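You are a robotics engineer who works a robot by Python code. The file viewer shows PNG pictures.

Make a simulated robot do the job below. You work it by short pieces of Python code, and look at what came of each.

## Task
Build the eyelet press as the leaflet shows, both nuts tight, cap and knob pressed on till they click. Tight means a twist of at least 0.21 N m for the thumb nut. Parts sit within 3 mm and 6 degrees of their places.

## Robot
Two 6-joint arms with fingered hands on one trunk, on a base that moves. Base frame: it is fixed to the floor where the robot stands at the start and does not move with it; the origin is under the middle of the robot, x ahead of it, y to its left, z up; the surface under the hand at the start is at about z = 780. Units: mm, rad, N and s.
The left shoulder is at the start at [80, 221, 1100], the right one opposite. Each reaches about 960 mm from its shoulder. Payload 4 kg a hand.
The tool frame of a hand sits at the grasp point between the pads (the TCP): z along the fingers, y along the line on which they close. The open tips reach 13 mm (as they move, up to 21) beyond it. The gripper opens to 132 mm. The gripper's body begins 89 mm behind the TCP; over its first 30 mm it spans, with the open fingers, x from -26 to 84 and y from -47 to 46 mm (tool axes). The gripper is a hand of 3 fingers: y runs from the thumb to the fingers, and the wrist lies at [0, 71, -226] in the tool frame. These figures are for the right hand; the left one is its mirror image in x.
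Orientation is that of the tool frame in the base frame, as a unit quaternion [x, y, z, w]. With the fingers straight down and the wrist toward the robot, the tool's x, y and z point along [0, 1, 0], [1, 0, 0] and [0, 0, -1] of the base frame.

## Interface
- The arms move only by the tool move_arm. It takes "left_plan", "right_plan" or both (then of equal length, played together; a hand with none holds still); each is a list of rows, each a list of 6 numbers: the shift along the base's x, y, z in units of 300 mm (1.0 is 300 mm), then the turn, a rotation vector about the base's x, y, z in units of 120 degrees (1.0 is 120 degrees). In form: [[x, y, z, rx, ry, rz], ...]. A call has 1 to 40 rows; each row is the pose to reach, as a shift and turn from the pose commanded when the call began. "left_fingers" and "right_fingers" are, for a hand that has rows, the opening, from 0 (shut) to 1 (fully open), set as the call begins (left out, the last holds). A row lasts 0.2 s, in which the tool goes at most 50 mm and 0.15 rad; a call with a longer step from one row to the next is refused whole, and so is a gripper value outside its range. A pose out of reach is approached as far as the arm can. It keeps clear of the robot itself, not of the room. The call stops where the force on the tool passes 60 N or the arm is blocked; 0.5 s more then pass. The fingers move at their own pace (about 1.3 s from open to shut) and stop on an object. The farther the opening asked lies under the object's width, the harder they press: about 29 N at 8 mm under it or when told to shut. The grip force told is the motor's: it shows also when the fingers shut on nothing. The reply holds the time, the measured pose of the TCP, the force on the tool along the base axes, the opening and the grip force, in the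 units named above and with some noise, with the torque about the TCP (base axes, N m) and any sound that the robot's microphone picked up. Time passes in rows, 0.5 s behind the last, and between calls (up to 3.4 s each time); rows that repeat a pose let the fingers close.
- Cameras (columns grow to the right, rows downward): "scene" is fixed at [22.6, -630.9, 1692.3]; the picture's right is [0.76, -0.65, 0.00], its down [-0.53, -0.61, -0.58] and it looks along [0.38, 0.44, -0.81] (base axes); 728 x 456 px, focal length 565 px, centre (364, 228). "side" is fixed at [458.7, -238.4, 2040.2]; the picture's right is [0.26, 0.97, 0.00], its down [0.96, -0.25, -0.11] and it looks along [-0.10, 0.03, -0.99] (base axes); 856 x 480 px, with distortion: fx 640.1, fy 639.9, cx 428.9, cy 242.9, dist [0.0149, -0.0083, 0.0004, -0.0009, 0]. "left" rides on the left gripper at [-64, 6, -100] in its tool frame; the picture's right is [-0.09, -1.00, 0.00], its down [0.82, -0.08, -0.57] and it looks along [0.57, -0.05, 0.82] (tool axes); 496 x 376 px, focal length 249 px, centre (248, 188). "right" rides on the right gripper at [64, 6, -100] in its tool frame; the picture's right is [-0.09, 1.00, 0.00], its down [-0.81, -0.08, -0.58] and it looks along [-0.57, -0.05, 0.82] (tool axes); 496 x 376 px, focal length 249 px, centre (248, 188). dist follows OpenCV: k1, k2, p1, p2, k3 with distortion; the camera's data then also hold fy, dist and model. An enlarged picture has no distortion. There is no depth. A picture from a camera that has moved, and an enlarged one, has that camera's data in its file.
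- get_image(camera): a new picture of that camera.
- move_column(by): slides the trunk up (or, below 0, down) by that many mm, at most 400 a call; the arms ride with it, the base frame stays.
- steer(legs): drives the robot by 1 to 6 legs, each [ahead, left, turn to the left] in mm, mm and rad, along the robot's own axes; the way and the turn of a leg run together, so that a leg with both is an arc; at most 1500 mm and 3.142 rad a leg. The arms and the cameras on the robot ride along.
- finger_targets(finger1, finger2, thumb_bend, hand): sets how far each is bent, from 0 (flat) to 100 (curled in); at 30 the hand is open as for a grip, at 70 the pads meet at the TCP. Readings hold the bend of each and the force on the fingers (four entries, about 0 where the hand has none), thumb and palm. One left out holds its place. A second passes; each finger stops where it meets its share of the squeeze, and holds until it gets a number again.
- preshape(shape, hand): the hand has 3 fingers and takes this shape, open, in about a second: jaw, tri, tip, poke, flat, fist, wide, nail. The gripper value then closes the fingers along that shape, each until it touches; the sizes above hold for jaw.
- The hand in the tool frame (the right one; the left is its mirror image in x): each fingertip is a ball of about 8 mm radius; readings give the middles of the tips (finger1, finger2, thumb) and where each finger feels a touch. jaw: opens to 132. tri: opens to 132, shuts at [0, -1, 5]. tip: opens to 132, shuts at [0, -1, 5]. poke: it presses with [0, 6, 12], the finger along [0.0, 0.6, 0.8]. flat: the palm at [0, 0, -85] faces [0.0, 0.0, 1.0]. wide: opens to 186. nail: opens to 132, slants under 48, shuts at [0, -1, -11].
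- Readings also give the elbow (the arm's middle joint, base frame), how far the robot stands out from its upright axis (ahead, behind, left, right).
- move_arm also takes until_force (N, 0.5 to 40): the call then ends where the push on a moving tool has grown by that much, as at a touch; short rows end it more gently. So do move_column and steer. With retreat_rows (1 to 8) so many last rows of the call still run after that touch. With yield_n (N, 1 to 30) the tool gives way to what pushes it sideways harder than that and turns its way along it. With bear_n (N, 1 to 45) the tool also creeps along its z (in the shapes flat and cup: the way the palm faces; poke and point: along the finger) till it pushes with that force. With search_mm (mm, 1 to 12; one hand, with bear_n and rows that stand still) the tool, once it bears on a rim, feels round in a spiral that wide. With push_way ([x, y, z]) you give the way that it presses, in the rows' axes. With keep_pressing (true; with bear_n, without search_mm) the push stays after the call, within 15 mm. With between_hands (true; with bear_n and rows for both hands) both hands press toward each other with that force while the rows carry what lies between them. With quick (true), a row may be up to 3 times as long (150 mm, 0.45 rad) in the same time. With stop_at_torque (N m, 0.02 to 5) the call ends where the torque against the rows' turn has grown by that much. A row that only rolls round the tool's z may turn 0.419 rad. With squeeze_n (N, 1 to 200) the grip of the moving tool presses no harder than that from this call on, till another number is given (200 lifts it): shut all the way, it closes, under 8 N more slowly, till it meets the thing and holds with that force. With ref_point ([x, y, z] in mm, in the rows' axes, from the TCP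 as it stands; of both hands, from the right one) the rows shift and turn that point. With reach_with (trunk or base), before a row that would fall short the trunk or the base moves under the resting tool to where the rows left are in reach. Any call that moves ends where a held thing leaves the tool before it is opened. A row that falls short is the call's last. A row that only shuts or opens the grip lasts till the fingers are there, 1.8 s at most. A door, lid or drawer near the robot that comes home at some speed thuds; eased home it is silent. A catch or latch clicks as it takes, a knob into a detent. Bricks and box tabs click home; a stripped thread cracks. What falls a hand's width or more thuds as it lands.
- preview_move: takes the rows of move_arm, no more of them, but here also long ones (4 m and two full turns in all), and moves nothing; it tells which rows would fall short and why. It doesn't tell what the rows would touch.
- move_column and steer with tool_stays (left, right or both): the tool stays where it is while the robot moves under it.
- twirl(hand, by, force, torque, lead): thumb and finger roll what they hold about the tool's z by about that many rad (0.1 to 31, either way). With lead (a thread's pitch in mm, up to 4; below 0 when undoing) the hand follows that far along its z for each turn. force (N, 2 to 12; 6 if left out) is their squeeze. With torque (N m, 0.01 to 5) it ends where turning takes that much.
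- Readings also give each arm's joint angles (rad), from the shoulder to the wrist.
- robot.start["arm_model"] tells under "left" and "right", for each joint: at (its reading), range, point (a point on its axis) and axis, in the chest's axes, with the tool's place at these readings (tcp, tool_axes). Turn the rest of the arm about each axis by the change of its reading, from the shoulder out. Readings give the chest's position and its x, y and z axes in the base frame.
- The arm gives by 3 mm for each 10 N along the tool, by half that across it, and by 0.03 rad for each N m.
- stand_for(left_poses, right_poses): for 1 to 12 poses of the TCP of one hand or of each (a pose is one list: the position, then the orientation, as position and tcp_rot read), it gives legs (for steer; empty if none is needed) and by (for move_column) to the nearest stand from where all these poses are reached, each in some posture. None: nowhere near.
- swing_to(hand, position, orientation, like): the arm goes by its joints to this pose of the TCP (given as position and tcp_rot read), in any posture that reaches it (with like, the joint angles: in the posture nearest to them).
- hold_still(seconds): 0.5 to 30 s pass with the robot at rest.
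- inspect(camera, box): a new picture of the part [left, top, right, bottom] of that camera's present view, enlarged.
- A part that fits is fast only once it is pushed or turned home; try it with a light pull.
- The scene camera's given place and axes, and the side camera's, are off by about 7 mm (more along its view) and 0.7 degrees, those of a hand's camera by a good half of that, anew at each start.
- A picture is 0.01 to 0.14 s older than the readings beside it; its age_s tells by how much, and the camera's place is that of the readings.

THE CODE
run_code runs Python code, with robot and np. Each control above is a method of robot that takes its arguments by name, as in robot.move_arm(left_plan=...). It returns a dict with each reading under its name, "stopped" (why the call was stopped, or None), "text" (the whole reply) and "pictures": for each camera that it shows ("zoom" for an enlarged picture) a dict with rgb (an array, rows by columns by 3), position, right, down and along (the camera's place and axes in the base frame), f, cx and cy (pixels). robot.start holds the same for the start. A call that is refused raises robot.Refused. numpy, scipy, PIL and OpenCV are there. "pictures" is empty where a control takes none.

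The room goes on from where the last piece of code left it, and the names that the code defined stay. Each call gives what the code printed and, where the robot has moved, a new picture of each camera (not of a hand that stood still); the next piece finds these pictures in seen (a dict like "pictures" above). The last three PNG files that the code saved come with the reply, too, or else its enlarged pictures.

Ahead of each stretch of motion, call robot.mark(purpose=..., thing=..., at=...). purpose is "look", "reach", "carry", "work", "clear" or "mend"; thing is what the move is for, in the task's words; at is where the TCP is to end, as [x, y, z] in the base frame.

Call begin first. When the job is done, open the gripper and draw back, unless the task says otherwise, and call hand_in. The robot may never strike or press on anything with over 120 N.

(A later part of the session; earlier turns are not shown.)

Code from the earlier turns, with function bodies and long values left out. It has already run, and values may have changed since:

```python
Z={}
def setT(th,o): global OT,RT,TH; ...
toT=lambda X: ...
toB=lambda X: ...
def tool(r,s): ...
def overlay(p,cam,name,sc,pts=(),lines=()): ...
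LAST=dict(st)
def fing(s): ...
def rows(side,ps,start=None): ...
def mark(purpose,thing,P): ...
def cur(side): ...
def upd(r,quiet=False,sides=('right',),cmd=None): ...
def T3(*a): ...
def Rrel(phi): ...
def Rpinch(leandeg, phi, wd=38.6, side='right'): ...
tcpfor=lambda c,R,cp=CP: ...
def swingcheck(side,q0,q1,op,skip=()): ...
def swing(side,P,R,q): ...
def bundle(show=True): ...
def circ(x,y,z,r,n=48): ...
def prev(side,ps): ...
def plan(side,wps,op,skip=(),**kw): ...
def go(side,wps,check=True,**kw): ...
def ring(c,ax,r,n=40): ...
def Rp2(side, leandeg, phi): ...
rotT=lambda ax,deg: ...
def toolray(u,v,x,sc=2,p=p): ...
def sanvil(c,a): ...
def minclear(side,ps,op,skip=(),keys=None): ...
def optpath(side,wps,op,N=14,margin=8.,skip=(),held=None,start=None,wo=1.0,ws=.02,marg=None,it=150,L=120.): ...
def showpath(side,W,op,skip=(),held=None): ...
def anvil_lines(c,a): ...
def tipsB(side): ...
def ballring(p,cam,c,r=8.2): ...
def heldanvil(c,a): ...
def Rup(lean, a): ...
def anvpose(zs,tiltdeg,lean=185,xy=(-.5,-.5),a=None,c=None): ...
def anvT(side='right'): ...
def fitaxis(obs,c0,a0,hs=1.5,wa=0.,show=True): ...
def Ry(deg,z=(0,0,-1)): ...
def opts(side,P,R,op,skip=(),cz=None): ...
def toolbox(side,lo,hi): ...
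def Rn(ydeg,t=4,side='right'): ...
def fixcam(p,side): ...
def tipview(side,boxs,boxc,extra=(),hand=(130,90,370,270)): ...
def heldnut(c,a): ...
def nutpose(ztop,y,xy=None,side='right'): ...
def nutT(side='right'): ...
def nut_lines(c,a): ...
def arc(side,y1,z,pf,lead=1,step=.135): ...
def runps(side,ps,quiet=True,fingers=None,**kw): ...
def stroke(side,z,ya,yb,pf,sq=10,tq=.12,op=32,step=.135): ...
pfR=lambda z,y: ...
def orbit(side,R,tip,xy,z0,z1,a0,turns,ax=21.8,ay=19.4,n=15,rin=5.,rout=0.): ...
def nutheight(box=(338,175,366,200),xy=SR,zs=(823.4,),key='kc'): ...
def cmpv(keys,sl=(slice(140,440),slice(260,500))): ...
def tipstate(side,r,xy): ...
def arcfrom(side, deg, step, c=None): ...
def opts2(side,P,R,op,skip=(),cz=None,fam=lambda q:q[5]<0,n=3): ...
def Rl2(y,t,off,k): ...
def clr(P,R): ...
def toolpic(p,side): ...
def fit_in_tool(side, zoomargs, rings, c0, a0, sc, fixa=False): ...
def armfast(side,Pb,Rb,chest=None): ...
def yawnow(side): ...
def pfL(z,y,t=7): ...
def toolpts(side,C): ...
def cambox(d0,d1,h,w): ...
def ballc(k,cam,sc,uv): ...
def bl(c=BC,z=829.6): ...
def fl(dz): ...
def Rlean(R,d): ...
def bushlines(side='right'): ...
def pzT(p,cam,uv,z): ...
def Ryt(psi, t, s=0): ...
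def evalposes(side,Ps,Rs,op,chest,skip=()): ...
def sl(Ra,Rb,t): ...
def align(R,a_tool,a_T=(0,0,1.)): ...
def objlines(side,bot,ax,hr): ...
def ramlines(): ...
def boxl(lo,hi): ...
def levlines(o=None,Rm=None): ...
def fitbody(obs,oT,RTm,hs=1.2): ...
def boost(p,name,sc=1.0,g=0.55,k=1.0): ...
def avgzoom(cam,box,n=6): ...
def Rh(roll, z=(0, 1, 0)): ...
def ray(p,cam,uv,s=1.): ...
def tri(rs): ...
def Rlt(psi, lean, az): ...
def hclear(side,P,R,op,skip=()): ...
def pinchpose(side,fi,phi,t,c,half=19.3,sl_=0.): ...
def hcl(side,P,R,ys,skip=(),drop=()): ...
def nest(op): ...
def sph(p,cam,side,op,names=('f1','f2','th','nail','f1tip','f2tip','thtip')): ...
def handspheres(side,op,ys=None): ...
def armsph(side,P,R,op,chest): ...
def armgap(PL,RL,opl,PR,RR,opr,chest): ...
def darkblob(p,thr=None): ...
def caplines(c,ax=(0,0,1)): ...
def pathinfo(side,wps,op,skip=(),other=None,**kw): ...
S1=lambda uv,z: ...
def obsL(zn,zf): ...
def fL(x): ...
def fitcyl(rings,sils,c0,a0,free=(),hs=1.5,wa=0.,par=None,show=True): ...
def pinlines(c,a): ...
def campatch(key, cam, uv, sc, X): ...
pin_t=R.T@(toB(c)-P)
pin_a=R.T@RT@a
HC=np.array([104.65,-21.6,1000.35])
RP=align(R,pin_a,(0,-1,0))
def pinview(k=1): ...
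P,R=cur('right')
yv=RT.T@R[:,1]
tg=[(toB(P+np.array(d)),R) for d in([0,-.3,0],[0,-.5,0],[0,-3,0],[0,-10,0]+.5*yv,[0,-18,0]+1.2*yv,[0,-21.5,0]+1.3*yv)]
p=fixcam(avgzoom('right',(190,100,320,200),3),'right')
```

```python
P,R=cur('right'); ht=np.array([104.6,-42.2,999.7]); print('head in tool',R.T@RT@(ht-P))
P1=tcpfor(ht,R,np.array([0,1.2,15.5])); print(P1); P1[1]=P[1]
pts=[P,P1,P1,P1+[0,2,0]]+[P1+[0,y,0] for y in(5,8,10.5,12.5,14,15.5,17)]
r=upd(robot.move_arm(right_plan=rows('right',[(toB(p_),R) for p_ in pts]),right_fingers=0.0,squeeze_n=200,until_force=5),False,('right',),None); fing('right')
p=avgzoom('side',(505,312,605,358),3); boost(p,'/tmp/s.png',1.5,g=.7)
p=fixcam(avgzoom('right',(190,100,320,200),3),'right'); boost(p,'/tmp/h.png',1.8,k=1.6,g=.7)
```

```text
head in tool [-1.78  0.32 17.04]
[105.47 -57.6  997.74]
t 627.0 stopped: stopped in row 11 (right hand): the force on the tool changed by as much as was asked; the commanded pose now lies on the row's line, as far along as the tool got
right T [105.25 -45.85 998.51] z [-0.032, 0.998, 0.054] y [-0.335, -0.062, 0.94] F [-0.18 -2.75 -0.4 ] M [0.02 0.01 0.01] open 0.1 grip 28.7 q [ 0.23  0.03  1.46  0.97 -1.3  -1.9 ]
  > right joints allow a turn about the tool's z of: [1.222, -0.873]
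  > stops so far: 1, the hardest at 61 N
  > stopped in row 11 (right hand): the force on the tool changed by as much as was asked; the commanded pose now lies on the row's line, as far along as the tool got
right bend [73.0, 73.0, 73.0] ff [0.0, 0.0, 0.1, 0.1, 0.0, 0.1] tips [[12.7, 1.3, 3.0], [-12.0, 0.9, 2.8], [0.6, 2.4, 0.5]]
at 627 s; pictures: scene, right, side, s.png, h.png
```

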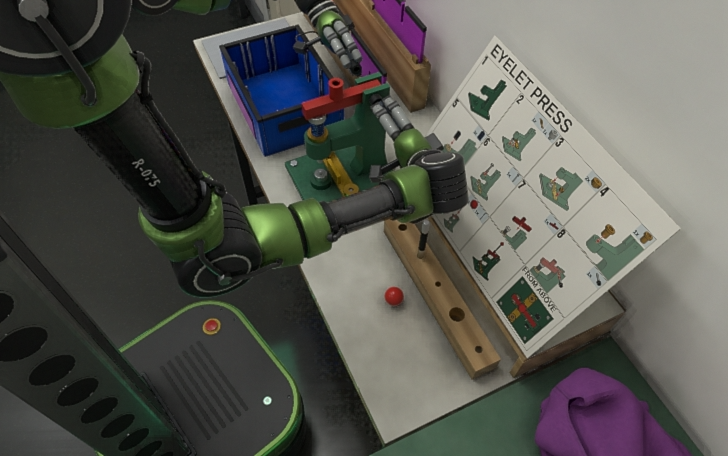

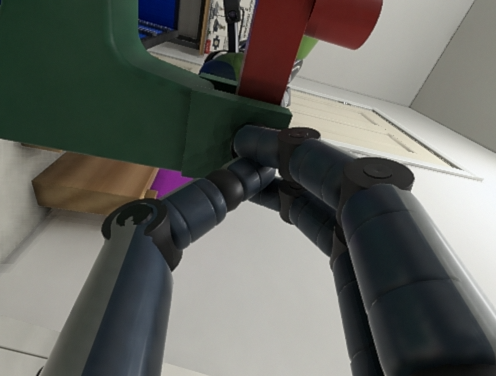

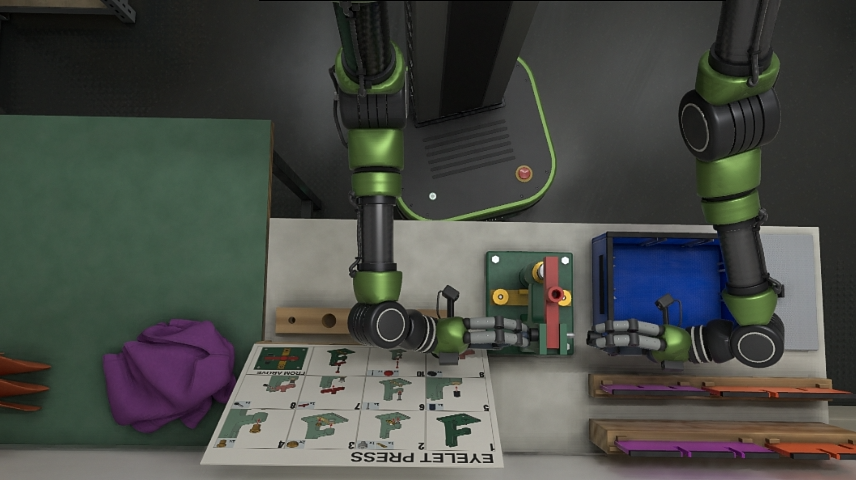

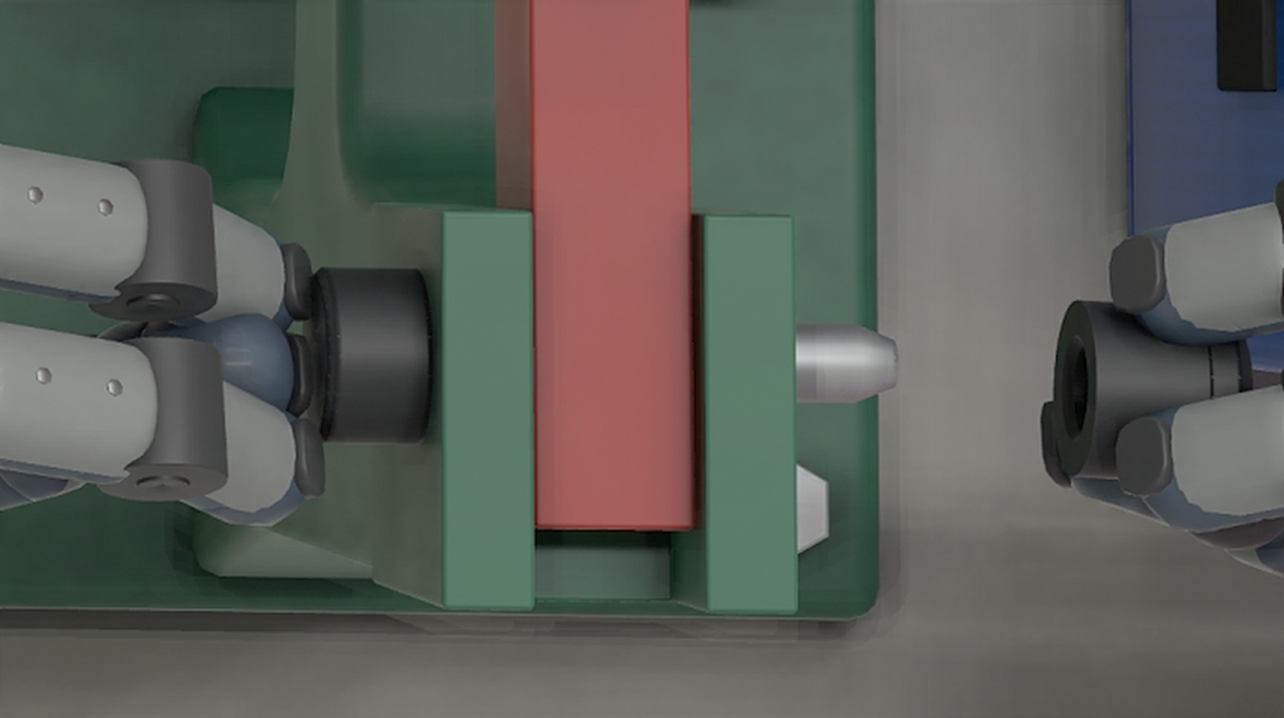

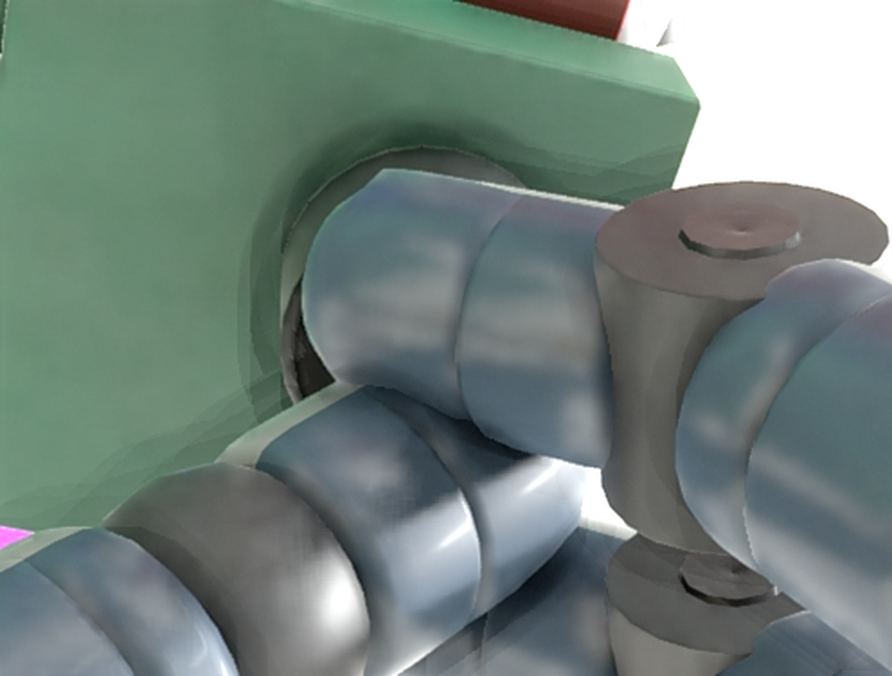

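```python
Z['s']=avgzoom('side',(562,325,608,350),8); boost(Z['s'],'/tmp/s.png',1.5,k=2,g=.6)
Z['c']=avgzoom('scene',(346,56,376,80),8); boost(Z['c'],'/tmp/c.png',1.8,k=2.5,g=.6)
Z['h']=fixcam(avgzoom('left',(205,115,305,200),8),'left'); boost(Z['h'],'/tmp/h.png',2.2,k=3,g=.6)
```

```text
at 627 s; pictures: s.png, c.png, h.png
```

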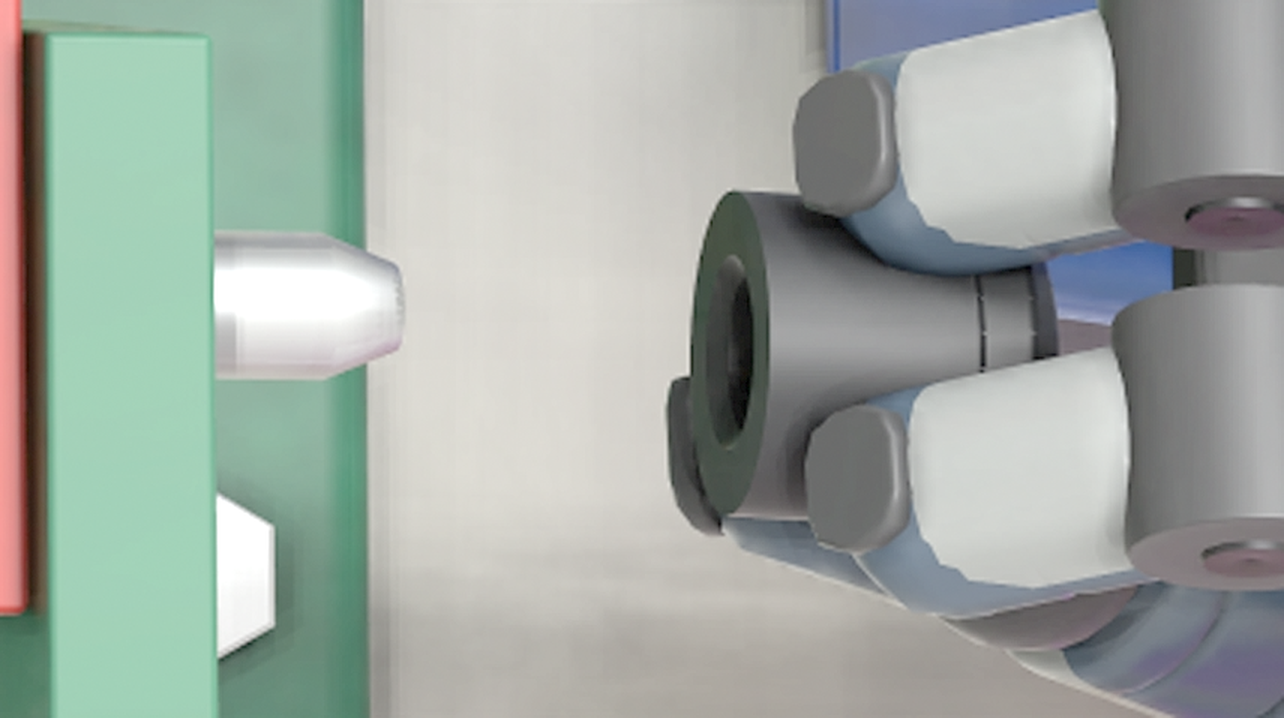

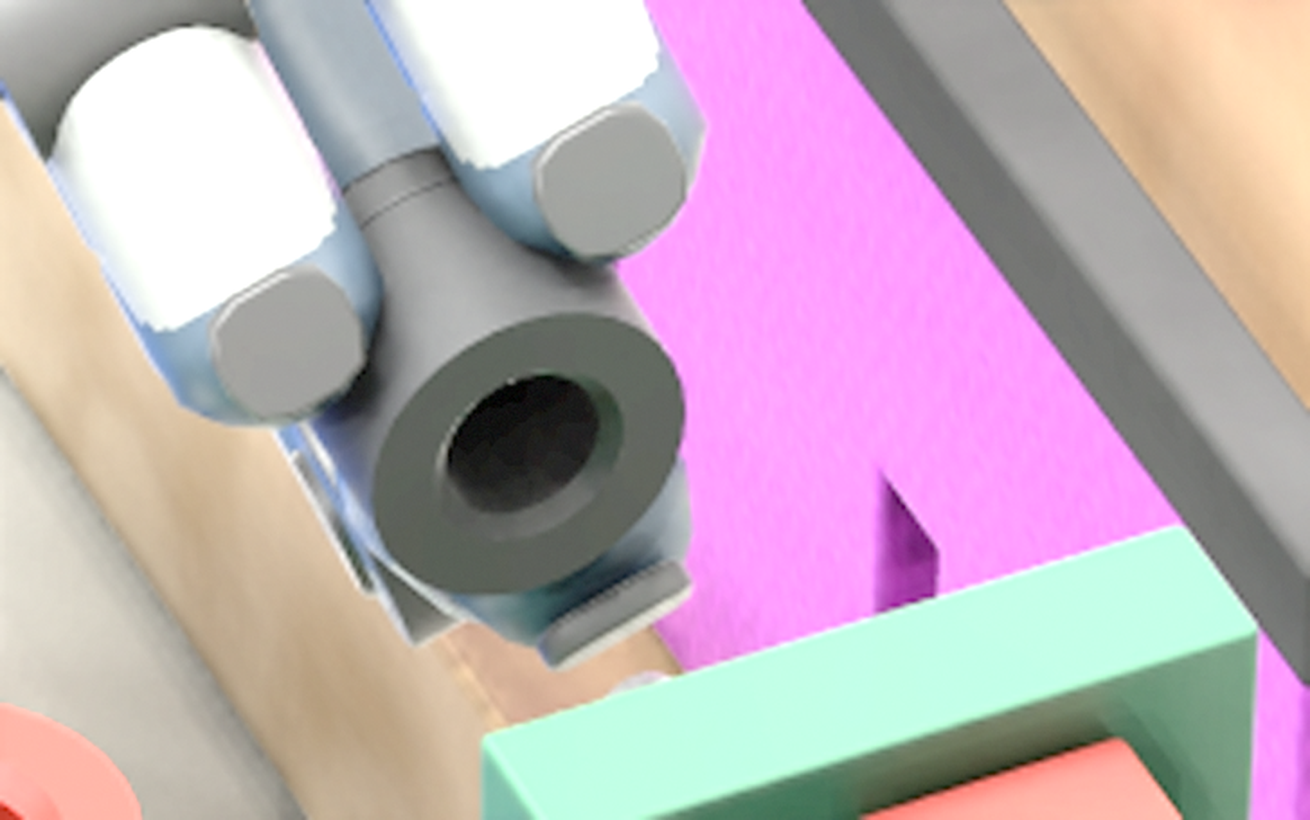

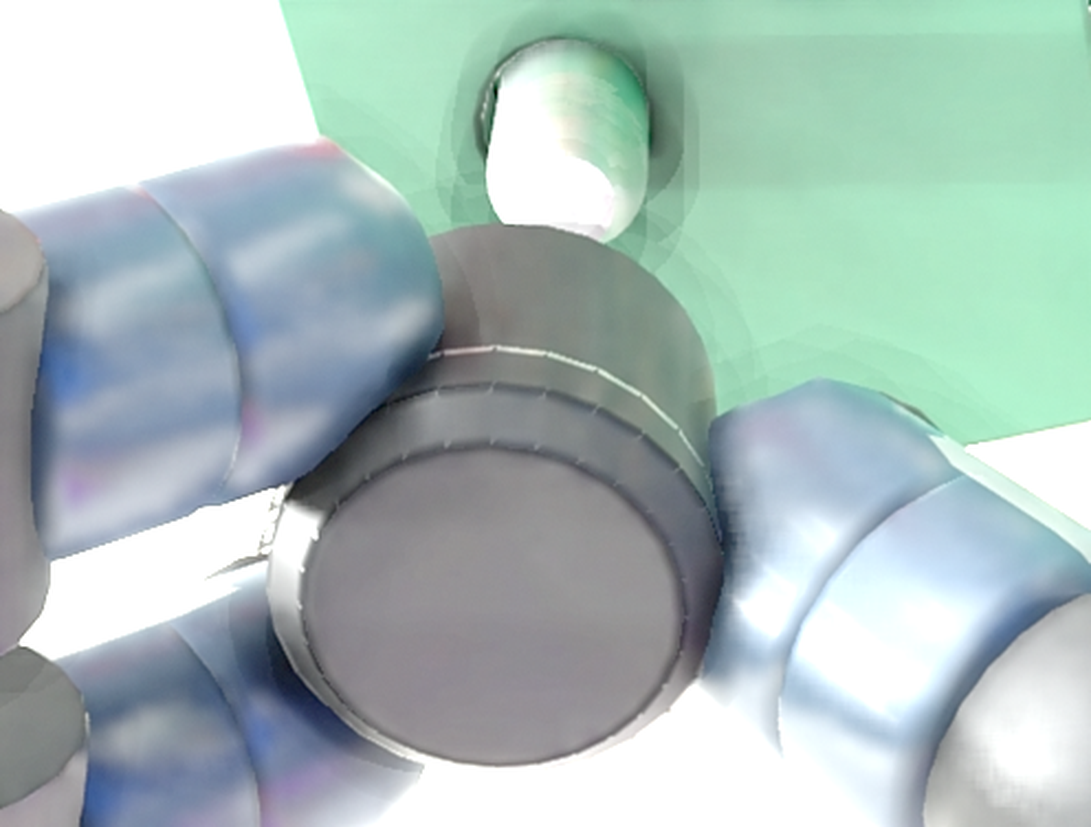

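```python
c,a,p=fitcyl([('s','side',1.5,0,0,[(731,354)]),('c','scene',1.8,0,0,[(529,453)]),('s','side',1.5,0,10.85,[(693,350),(770,355),(735,191),(727,517)]),('c','scene',1.8,0,10.85,[(372,500),(683,400),(570,312),(490,594)]),
 ('s','side',1.5,'h1',10.85,[(985,330)]),('c','scene',1.8,'h1',10.85,[(405,198)]),('h','left',2.2,'h1',10.85,[(495,347),(645,395)]),('s','side',1.5,'h2',10.85,[(1035,330)]),('c','scene',1.8,'h2',10.85,[(390,160)]),('h','left',2.2,'h2',10.85,[(492,384),(268,580),(722,560)]),
 ('h','left',2.2,19.8,8.7,[(303,590),(490,447),(683,610),(500,764)]),('h','left',2.2,0,10.85,[(515,224),(650,272),(440,236)])],[('s','side',1.5,10.85,[(795,195),(800,519)])],[106.5,61.5,1001],[0,1,0],free=('h1','h2'),par=dict(h1=15,h2=17.7),hs=2)
P,R=tool(LAST,'left'); cap_m=R.T@(toB(c)-P); cap_a=R.T@RT@a; print(cap_m,cap_a,toT(P))
print('tip by side',[pzT(Z['s'],'side',(np.array([396,307])+.5)/1.5-.5,z) for z in(999.5,1000.5)])
```

```text
c [ 106.7    60.62 1002.11] a [0.023, 1.0, 0.011] {'h1': 14.29, 'h2': 17.82} shifts [-0.  -0.   0.  -1.7  1.5 -1.8] rms 0.09 max 0.24
[ 1.96  2.4  15.16] [-0.02  0.07 -1.  ] [106.59  75.66 998.48]
tip by side [array([104.03,  38.43, 999.5 ]), array([ 103.99,   38.2 , 1000.5 ])]
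at 627 s; pictures: none, as the robot has not moved
```

```python
Z['h2']=dict(Z['h']); Z['h2']['position']=np.array(Z['h']['position'])-RT@np.array([-1.7,1.5,-1.8])
pc,pa,p=fitcyl([('s','side',1.5,0,0,[(396,307)])],[('s','side',1.5,4.97,[(230,231),(320,234),(230,380),(320,380)]),('h2','left',2.2,4.97,[(490,140),(487,190),(647,120),(649,180)])],[104,38.3,1000],[0,1,0],hs=.05,wa=30)
P,R=cur('left'); RL=align(R,cap_a,(-0.008,1,0))
tip=np.array([104.0,38.3,pc[2]*.5+999.9*.5])
mark('work','cap',tcpfor([104,22.5,1000],RL,cap_m))
r=go('left',[(tcpfor(tip+[0.3,10,0.3],RL,cap_m),RL),(tcpfor(tip+[0,3,0],RL,cap_m),RL)],v=6,blend=2,hold=1)
def capview():
    P,R=tool(LAST,'left'); m=toT(P+R@cap_m); a=RT.T@R@cap_a; L=[ring(m,a,10.85),ring(m,a,6.5),ring(m+17.8*a,a,10.85),ring(tip,[0,1,0],2.9),ring(tip-[0,4.3,0],[0,1,0],4.97),ring(tip-[0,16,0],[0,1,0],4.97)]
    Z['s']=avgzoom('side',(562,325,608,350),4); Z['c']=avgzoom('scene',(348,60,380,86),4); Z['h']=fixcam(avgzoom('left',(205,115,305,200),4),'left')
    for key,cam,sc,kk in(('c','scene',1.8,2.2),('h','left',2.2,2.2),('s','side',1.5,1.6)):
        q=dict(Z[key]); q['rgb']=np.clip(q['rgb']/255*kk,0,1)**.6*255; overlay(q,cam,f'/tmp/{key}.png',sc,lines=L)
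    print('mouth',m)
capview()
```

```text
c [104.11  38.49 999.26] a [-0.0, 1.0, -0.002] {} shifts [ 0. -0. -0. -0. -0. -0.] rms 0.08 max 0.14
t 628.4 stopped: None
left T [103.3   55.12 995.76] z [-0.026, -0.998, 0.055] y [-0.342, 0.06, 0.938] F [ 0.91 -0.68  0.1 ] M [-0.02  0.    0.02] open 13.0 grip 13.7 q [ 0.02  0.46  0.85  0.98 -1.47 -2.24]
  > left_touch: [[-8.5, 10.7, 2.4], [7.3, 9.1, 3.0], [-0.4, -7.2, 1.9]]
  > left joints allow a turn about the tool's z of: [0.698, -0.698]
  > stops so far: 1, the hardest at 61 N
mouth [103.97  40.89 999.56]
at 628 s; pictures: scene, left, side, c.png, h.png, s.png
```

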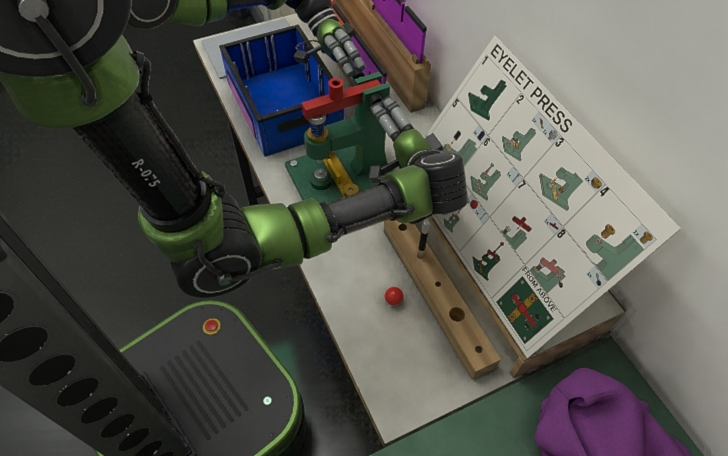

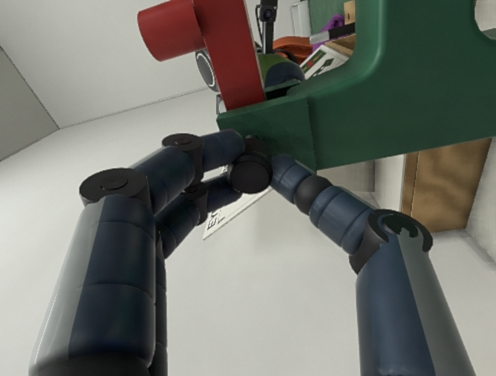

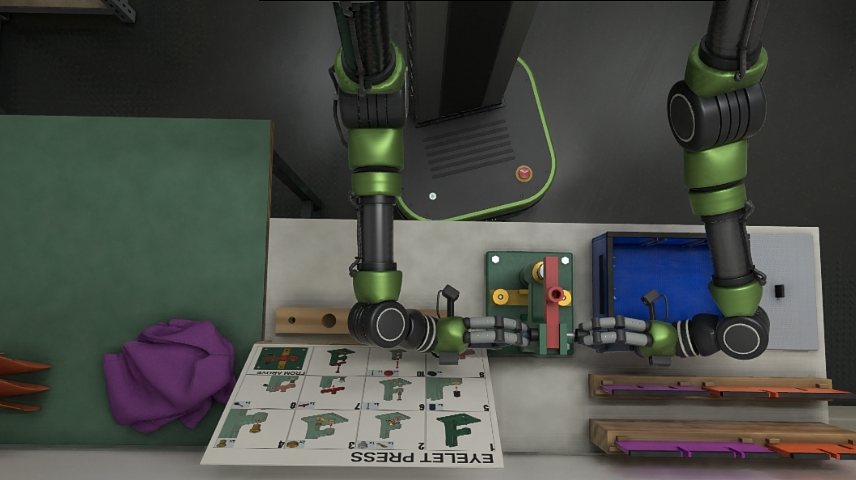

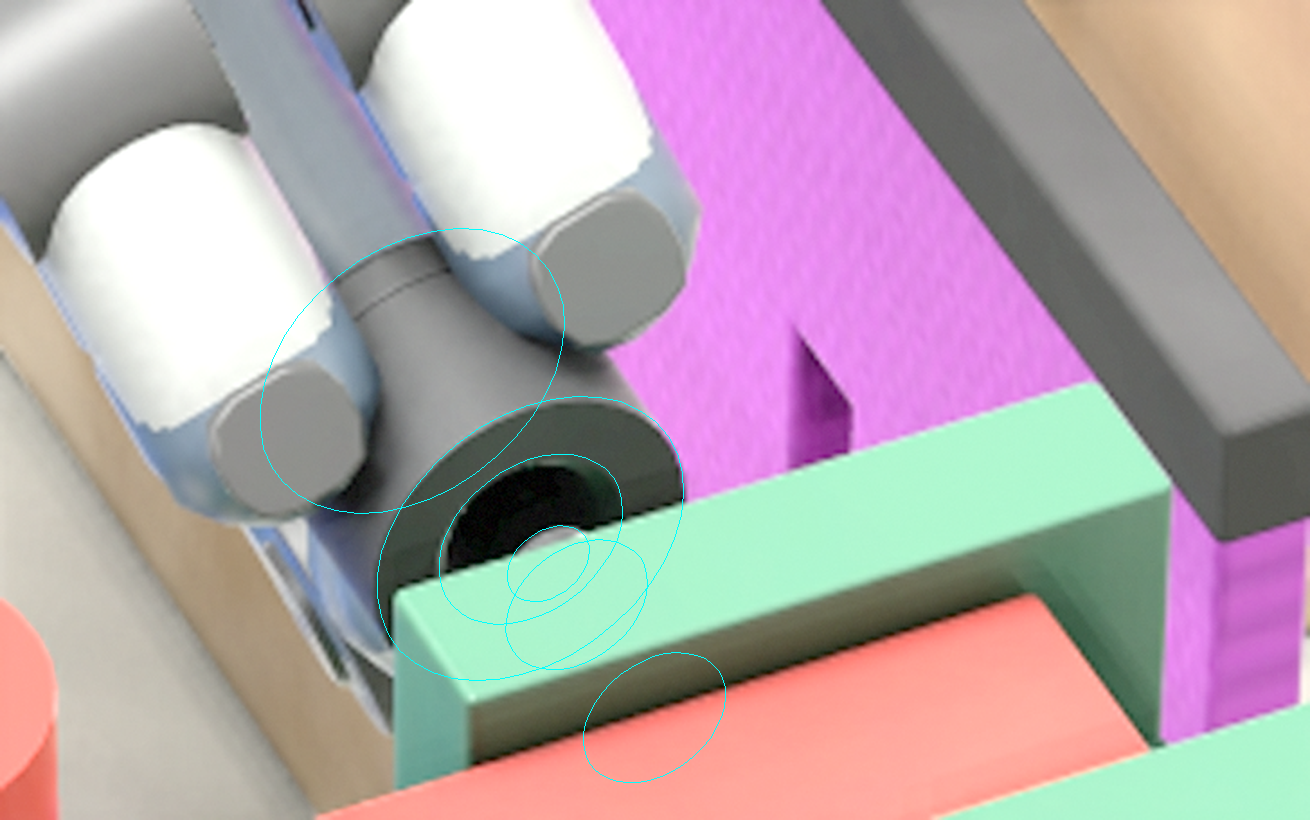

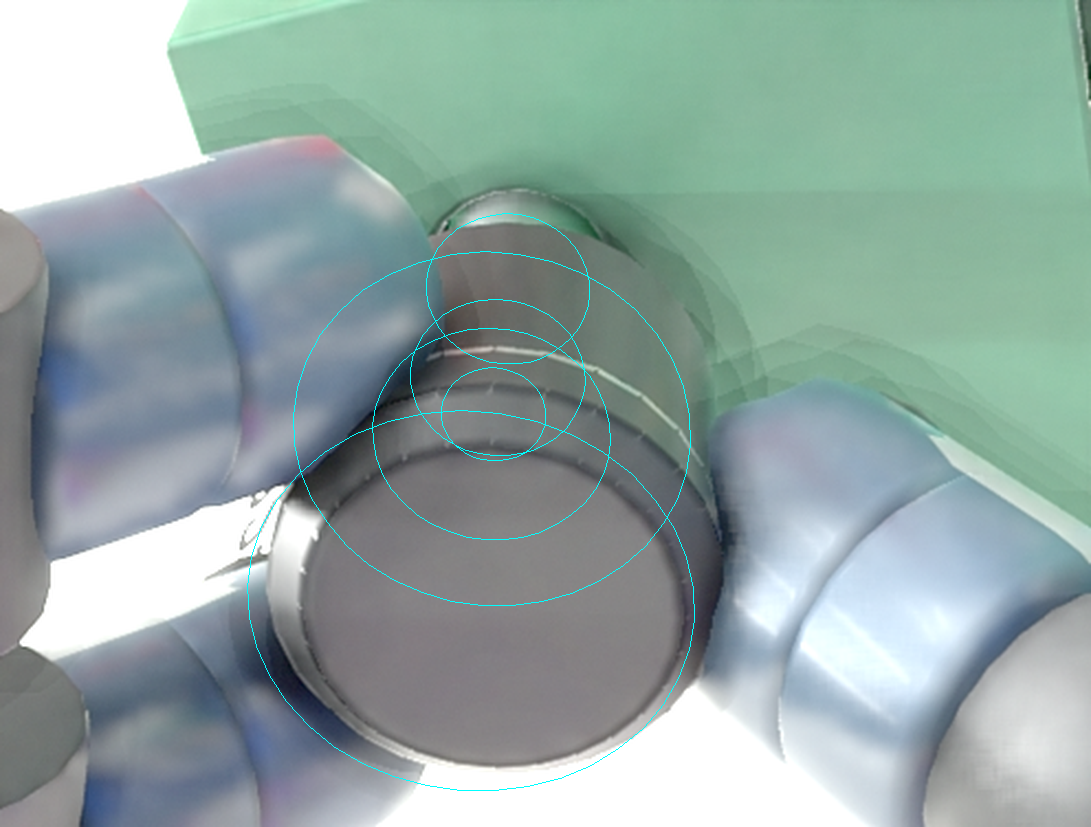

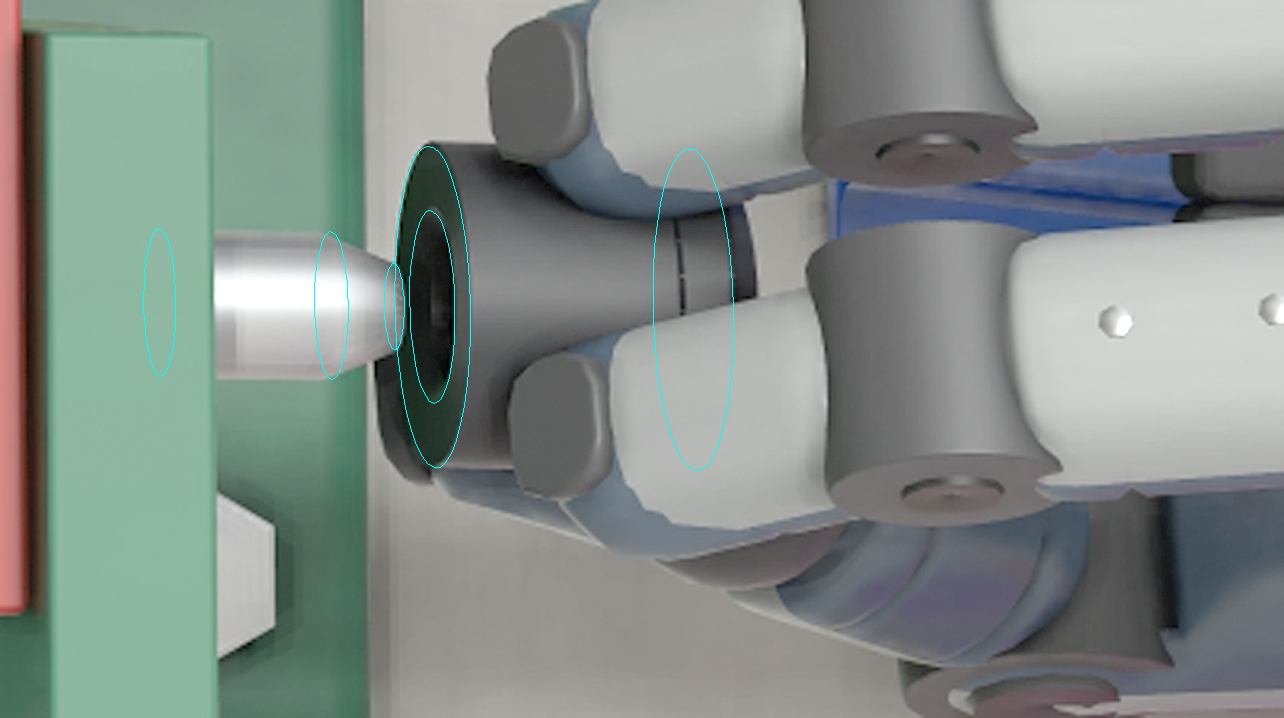

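```python
P,R=cur('left')
r=go('left',[(P+[0.1,-17,0],None)],v=2.5,until_force=5); fing('left'); print('right F',RT.T@np.array(LAST['right_force']))
capview()
```

```text
t 630.6 stopped: None
left T [104.5   39.95 995.86] z [-0.025, -0.998, 0.054] y [-0.342, 0.059, 0.938] F [-0.18  2.54  0.1 ] M [-0.03 -0.02 -0.01] open 13.5 grip 13.8 q [-0.01  0.45  0.88  0.99 -1.45 -2.21]
  > left_touch: [[-7.7, 11.8, 3.0], [7.5, 8.8, 2.9], [0.2, -7.2, 2.6]]
  > left joints allow a turn about the tool's z of: [0.698, -0.698]
  > stops so far: 1, the hardest at 61 N
left bend [66.0, 67.0, 67.0] ff [7.9, 6.8, 0.0, 0.1, 12.3, 0.0] tips [[-12.2, 15.0, 4.3], [12.3, 12.9, 3.5], [0.4, -13.2, 3.0]]
right F [-0.2  -2.65  0.1 ]
mouth [104.45  24.26 999.57]
at 631 s; pictures: scene, left, side, c.png, h.png, s.png
```

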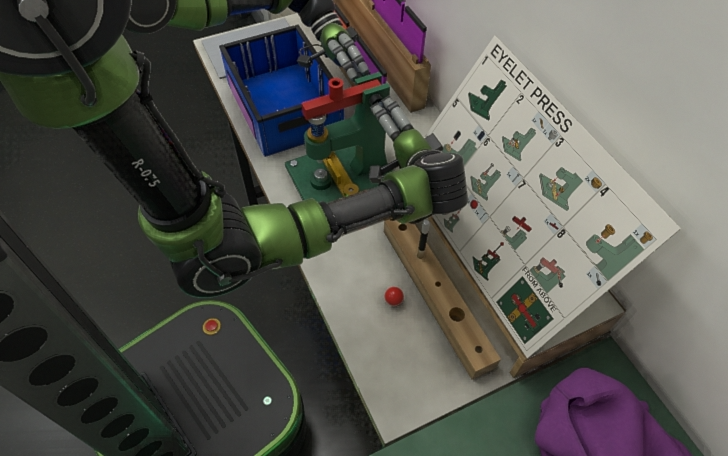

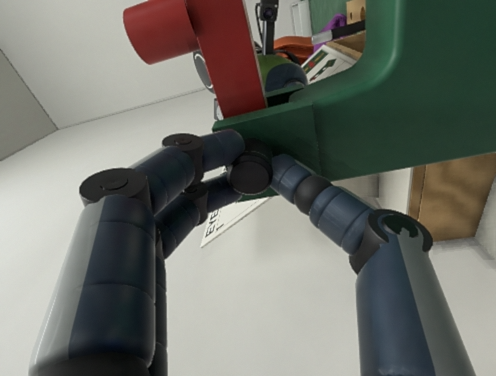

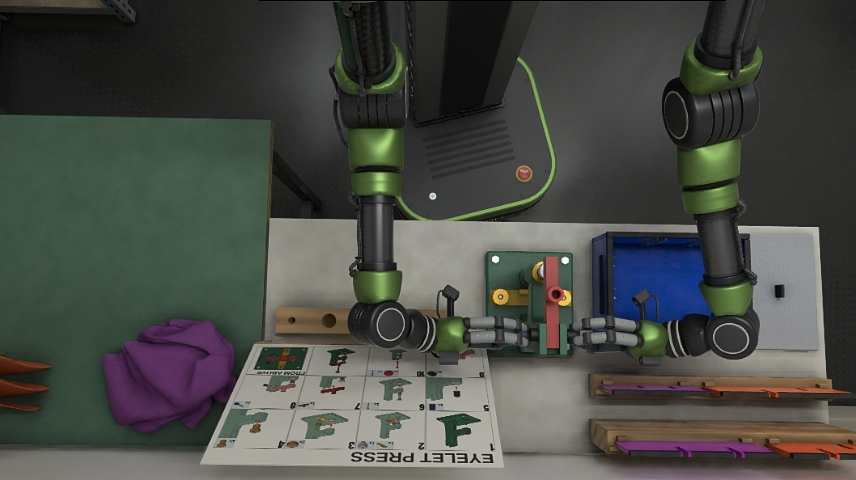

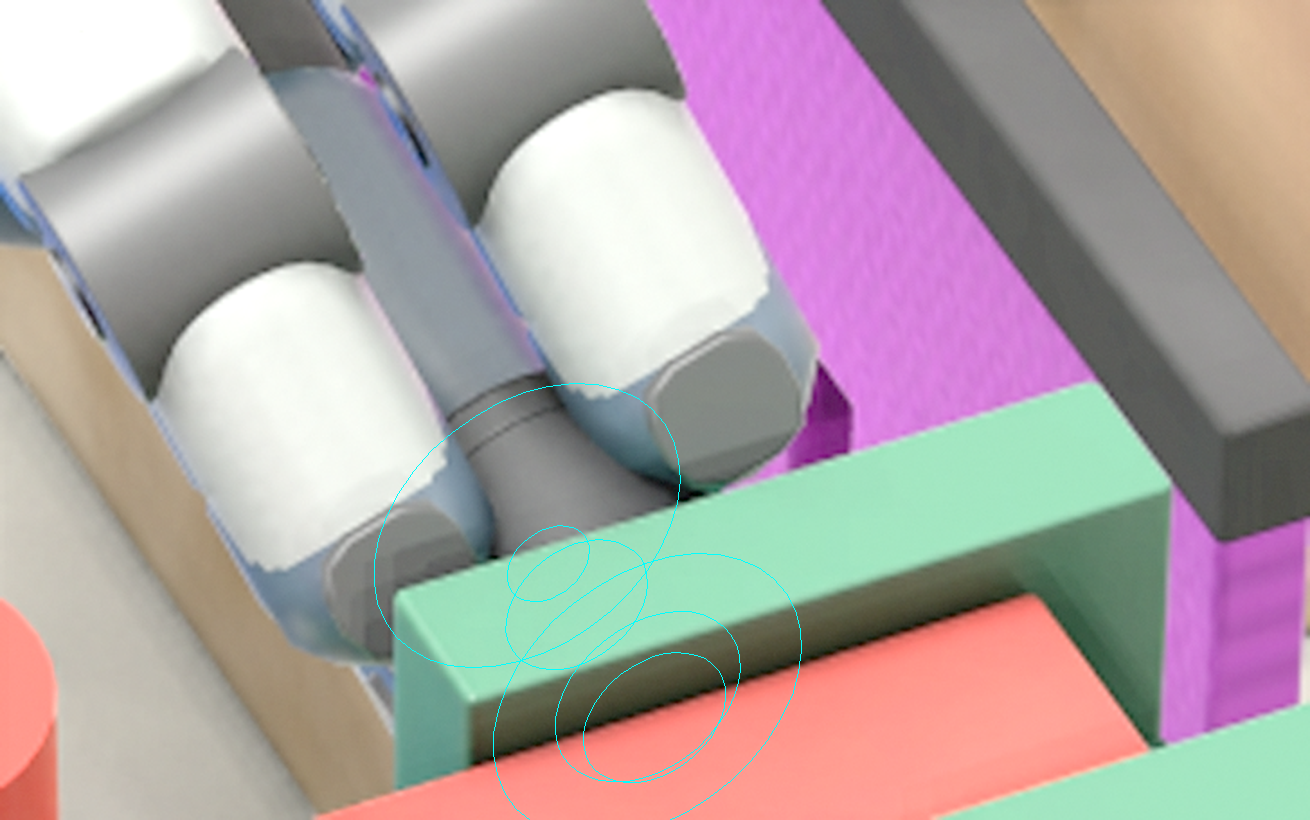

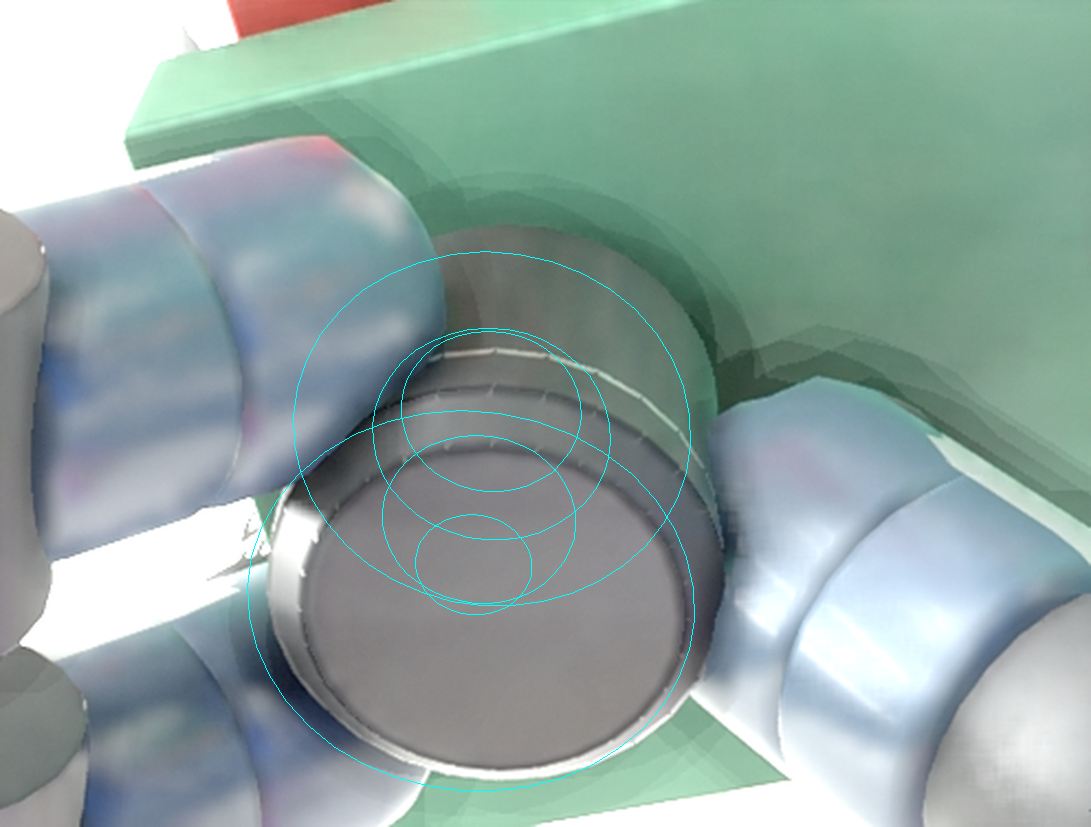

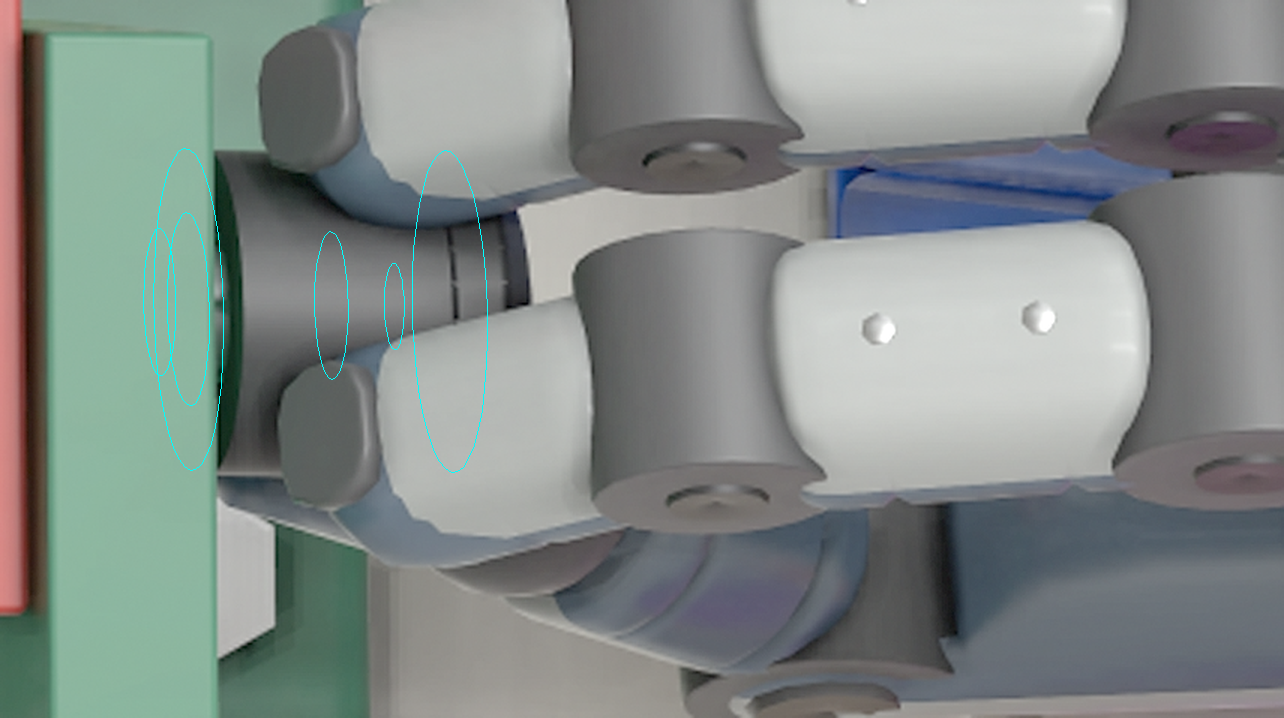

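```python
def both(dl,dr,n,hold=2,pre=0,**kw):
    (PL,RL_),(PR,RR_)=tool(LAST,'left'),tool(LAST,'right'); s=np.r_[[0]*pre,np.arange(1,n+1)/n,[1]*hold]
    rl=[list(map(float,np.r_[RT@np.array(dl,float)*k/300,0,0,0])) for k in s]; rr=[list(map(float,np.r_[RT@np.array(dr,float)*k/300,0,0,0])) for k in s]
    r=upd(robot.move_arm(left_plan=rl,right_plan=rr,**kw),False,('left','right'),None); fing('left'); fing('right'); return r
r=both([0,-4.5,0],[0,4.5,0],6,pre=2,left_fingers=0.0,squeeze_n=200)
Z['s']=avgzoom('side',(520,318,600,352),3); boost(Z['s'],'/tmp/s.png',1.5,k=1.3,g=.6)
Z['h']=fixcam(avgzoom('left',(205,115,305,200),4),'left'); boost(Z['h'],'/tmp/h.png',2.2,k=2.2,g=.6)
```

```text
t 632.7 stopped: None
left T [104.1   37.94 996.7 ] z [-0.024, -0.998, 0.054] y [-0.341, 0.059, 0.938] F [-0.36  9.96 -0.1 ] M [0.02 0.01 0.03] open 13.6 grip 28.9 q [-0.01  0.44  0.89  0.99 -1.45 -2.2 ]
right T [105.01 -44.57 997.73] z [-0.032, 0.998, 0.053] y [-0.336, -0.06, 0.94] F [  0.09 -13.87   1.4 ] M [0. 0. 0.] open 0.1 grip 29.1 q [ 0.23  0.03  1.46  0.97 -1.3  -1.9 ]
  > left_mean force: [2.64, 9.66, -0.36]
  > left_touch: [[-8.0, 10.8, 3.0], [8.0, 9.4, 3.8], [-0.2, -6.9, 3.2]]
  > right_mean force: [-3.91, -12.99, 1.29]
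  > left joints allow a turn about the tool's z of: [0.698, -0.698]
  > right joints allow a turn about the tool's z of: [1.222, -0.873]
  > heard: snap
  > stops so far: 1, the hardest at 61 N
left bend [67.0, 68.0, 67.0] ff [17.0, 15.5, 0.0, 0.0, 28.1, 0.0] tips [[-11.8, 14.1, 3.9], [12.2, 11.6, 3.1], [-0.1, -12.2, 2.9]]
right bend [74.0, 74.0, 73.0] ff [0.1, 0.0, 0.0, 0.0, 0.0, 0.1] tips [[12.5, -0.1, 2.3], [-12.3, 0.0, 1.6], [0.6, 2.4, 0.5]]
at 633 s; pictures: scene, side, s.png, h.png
```

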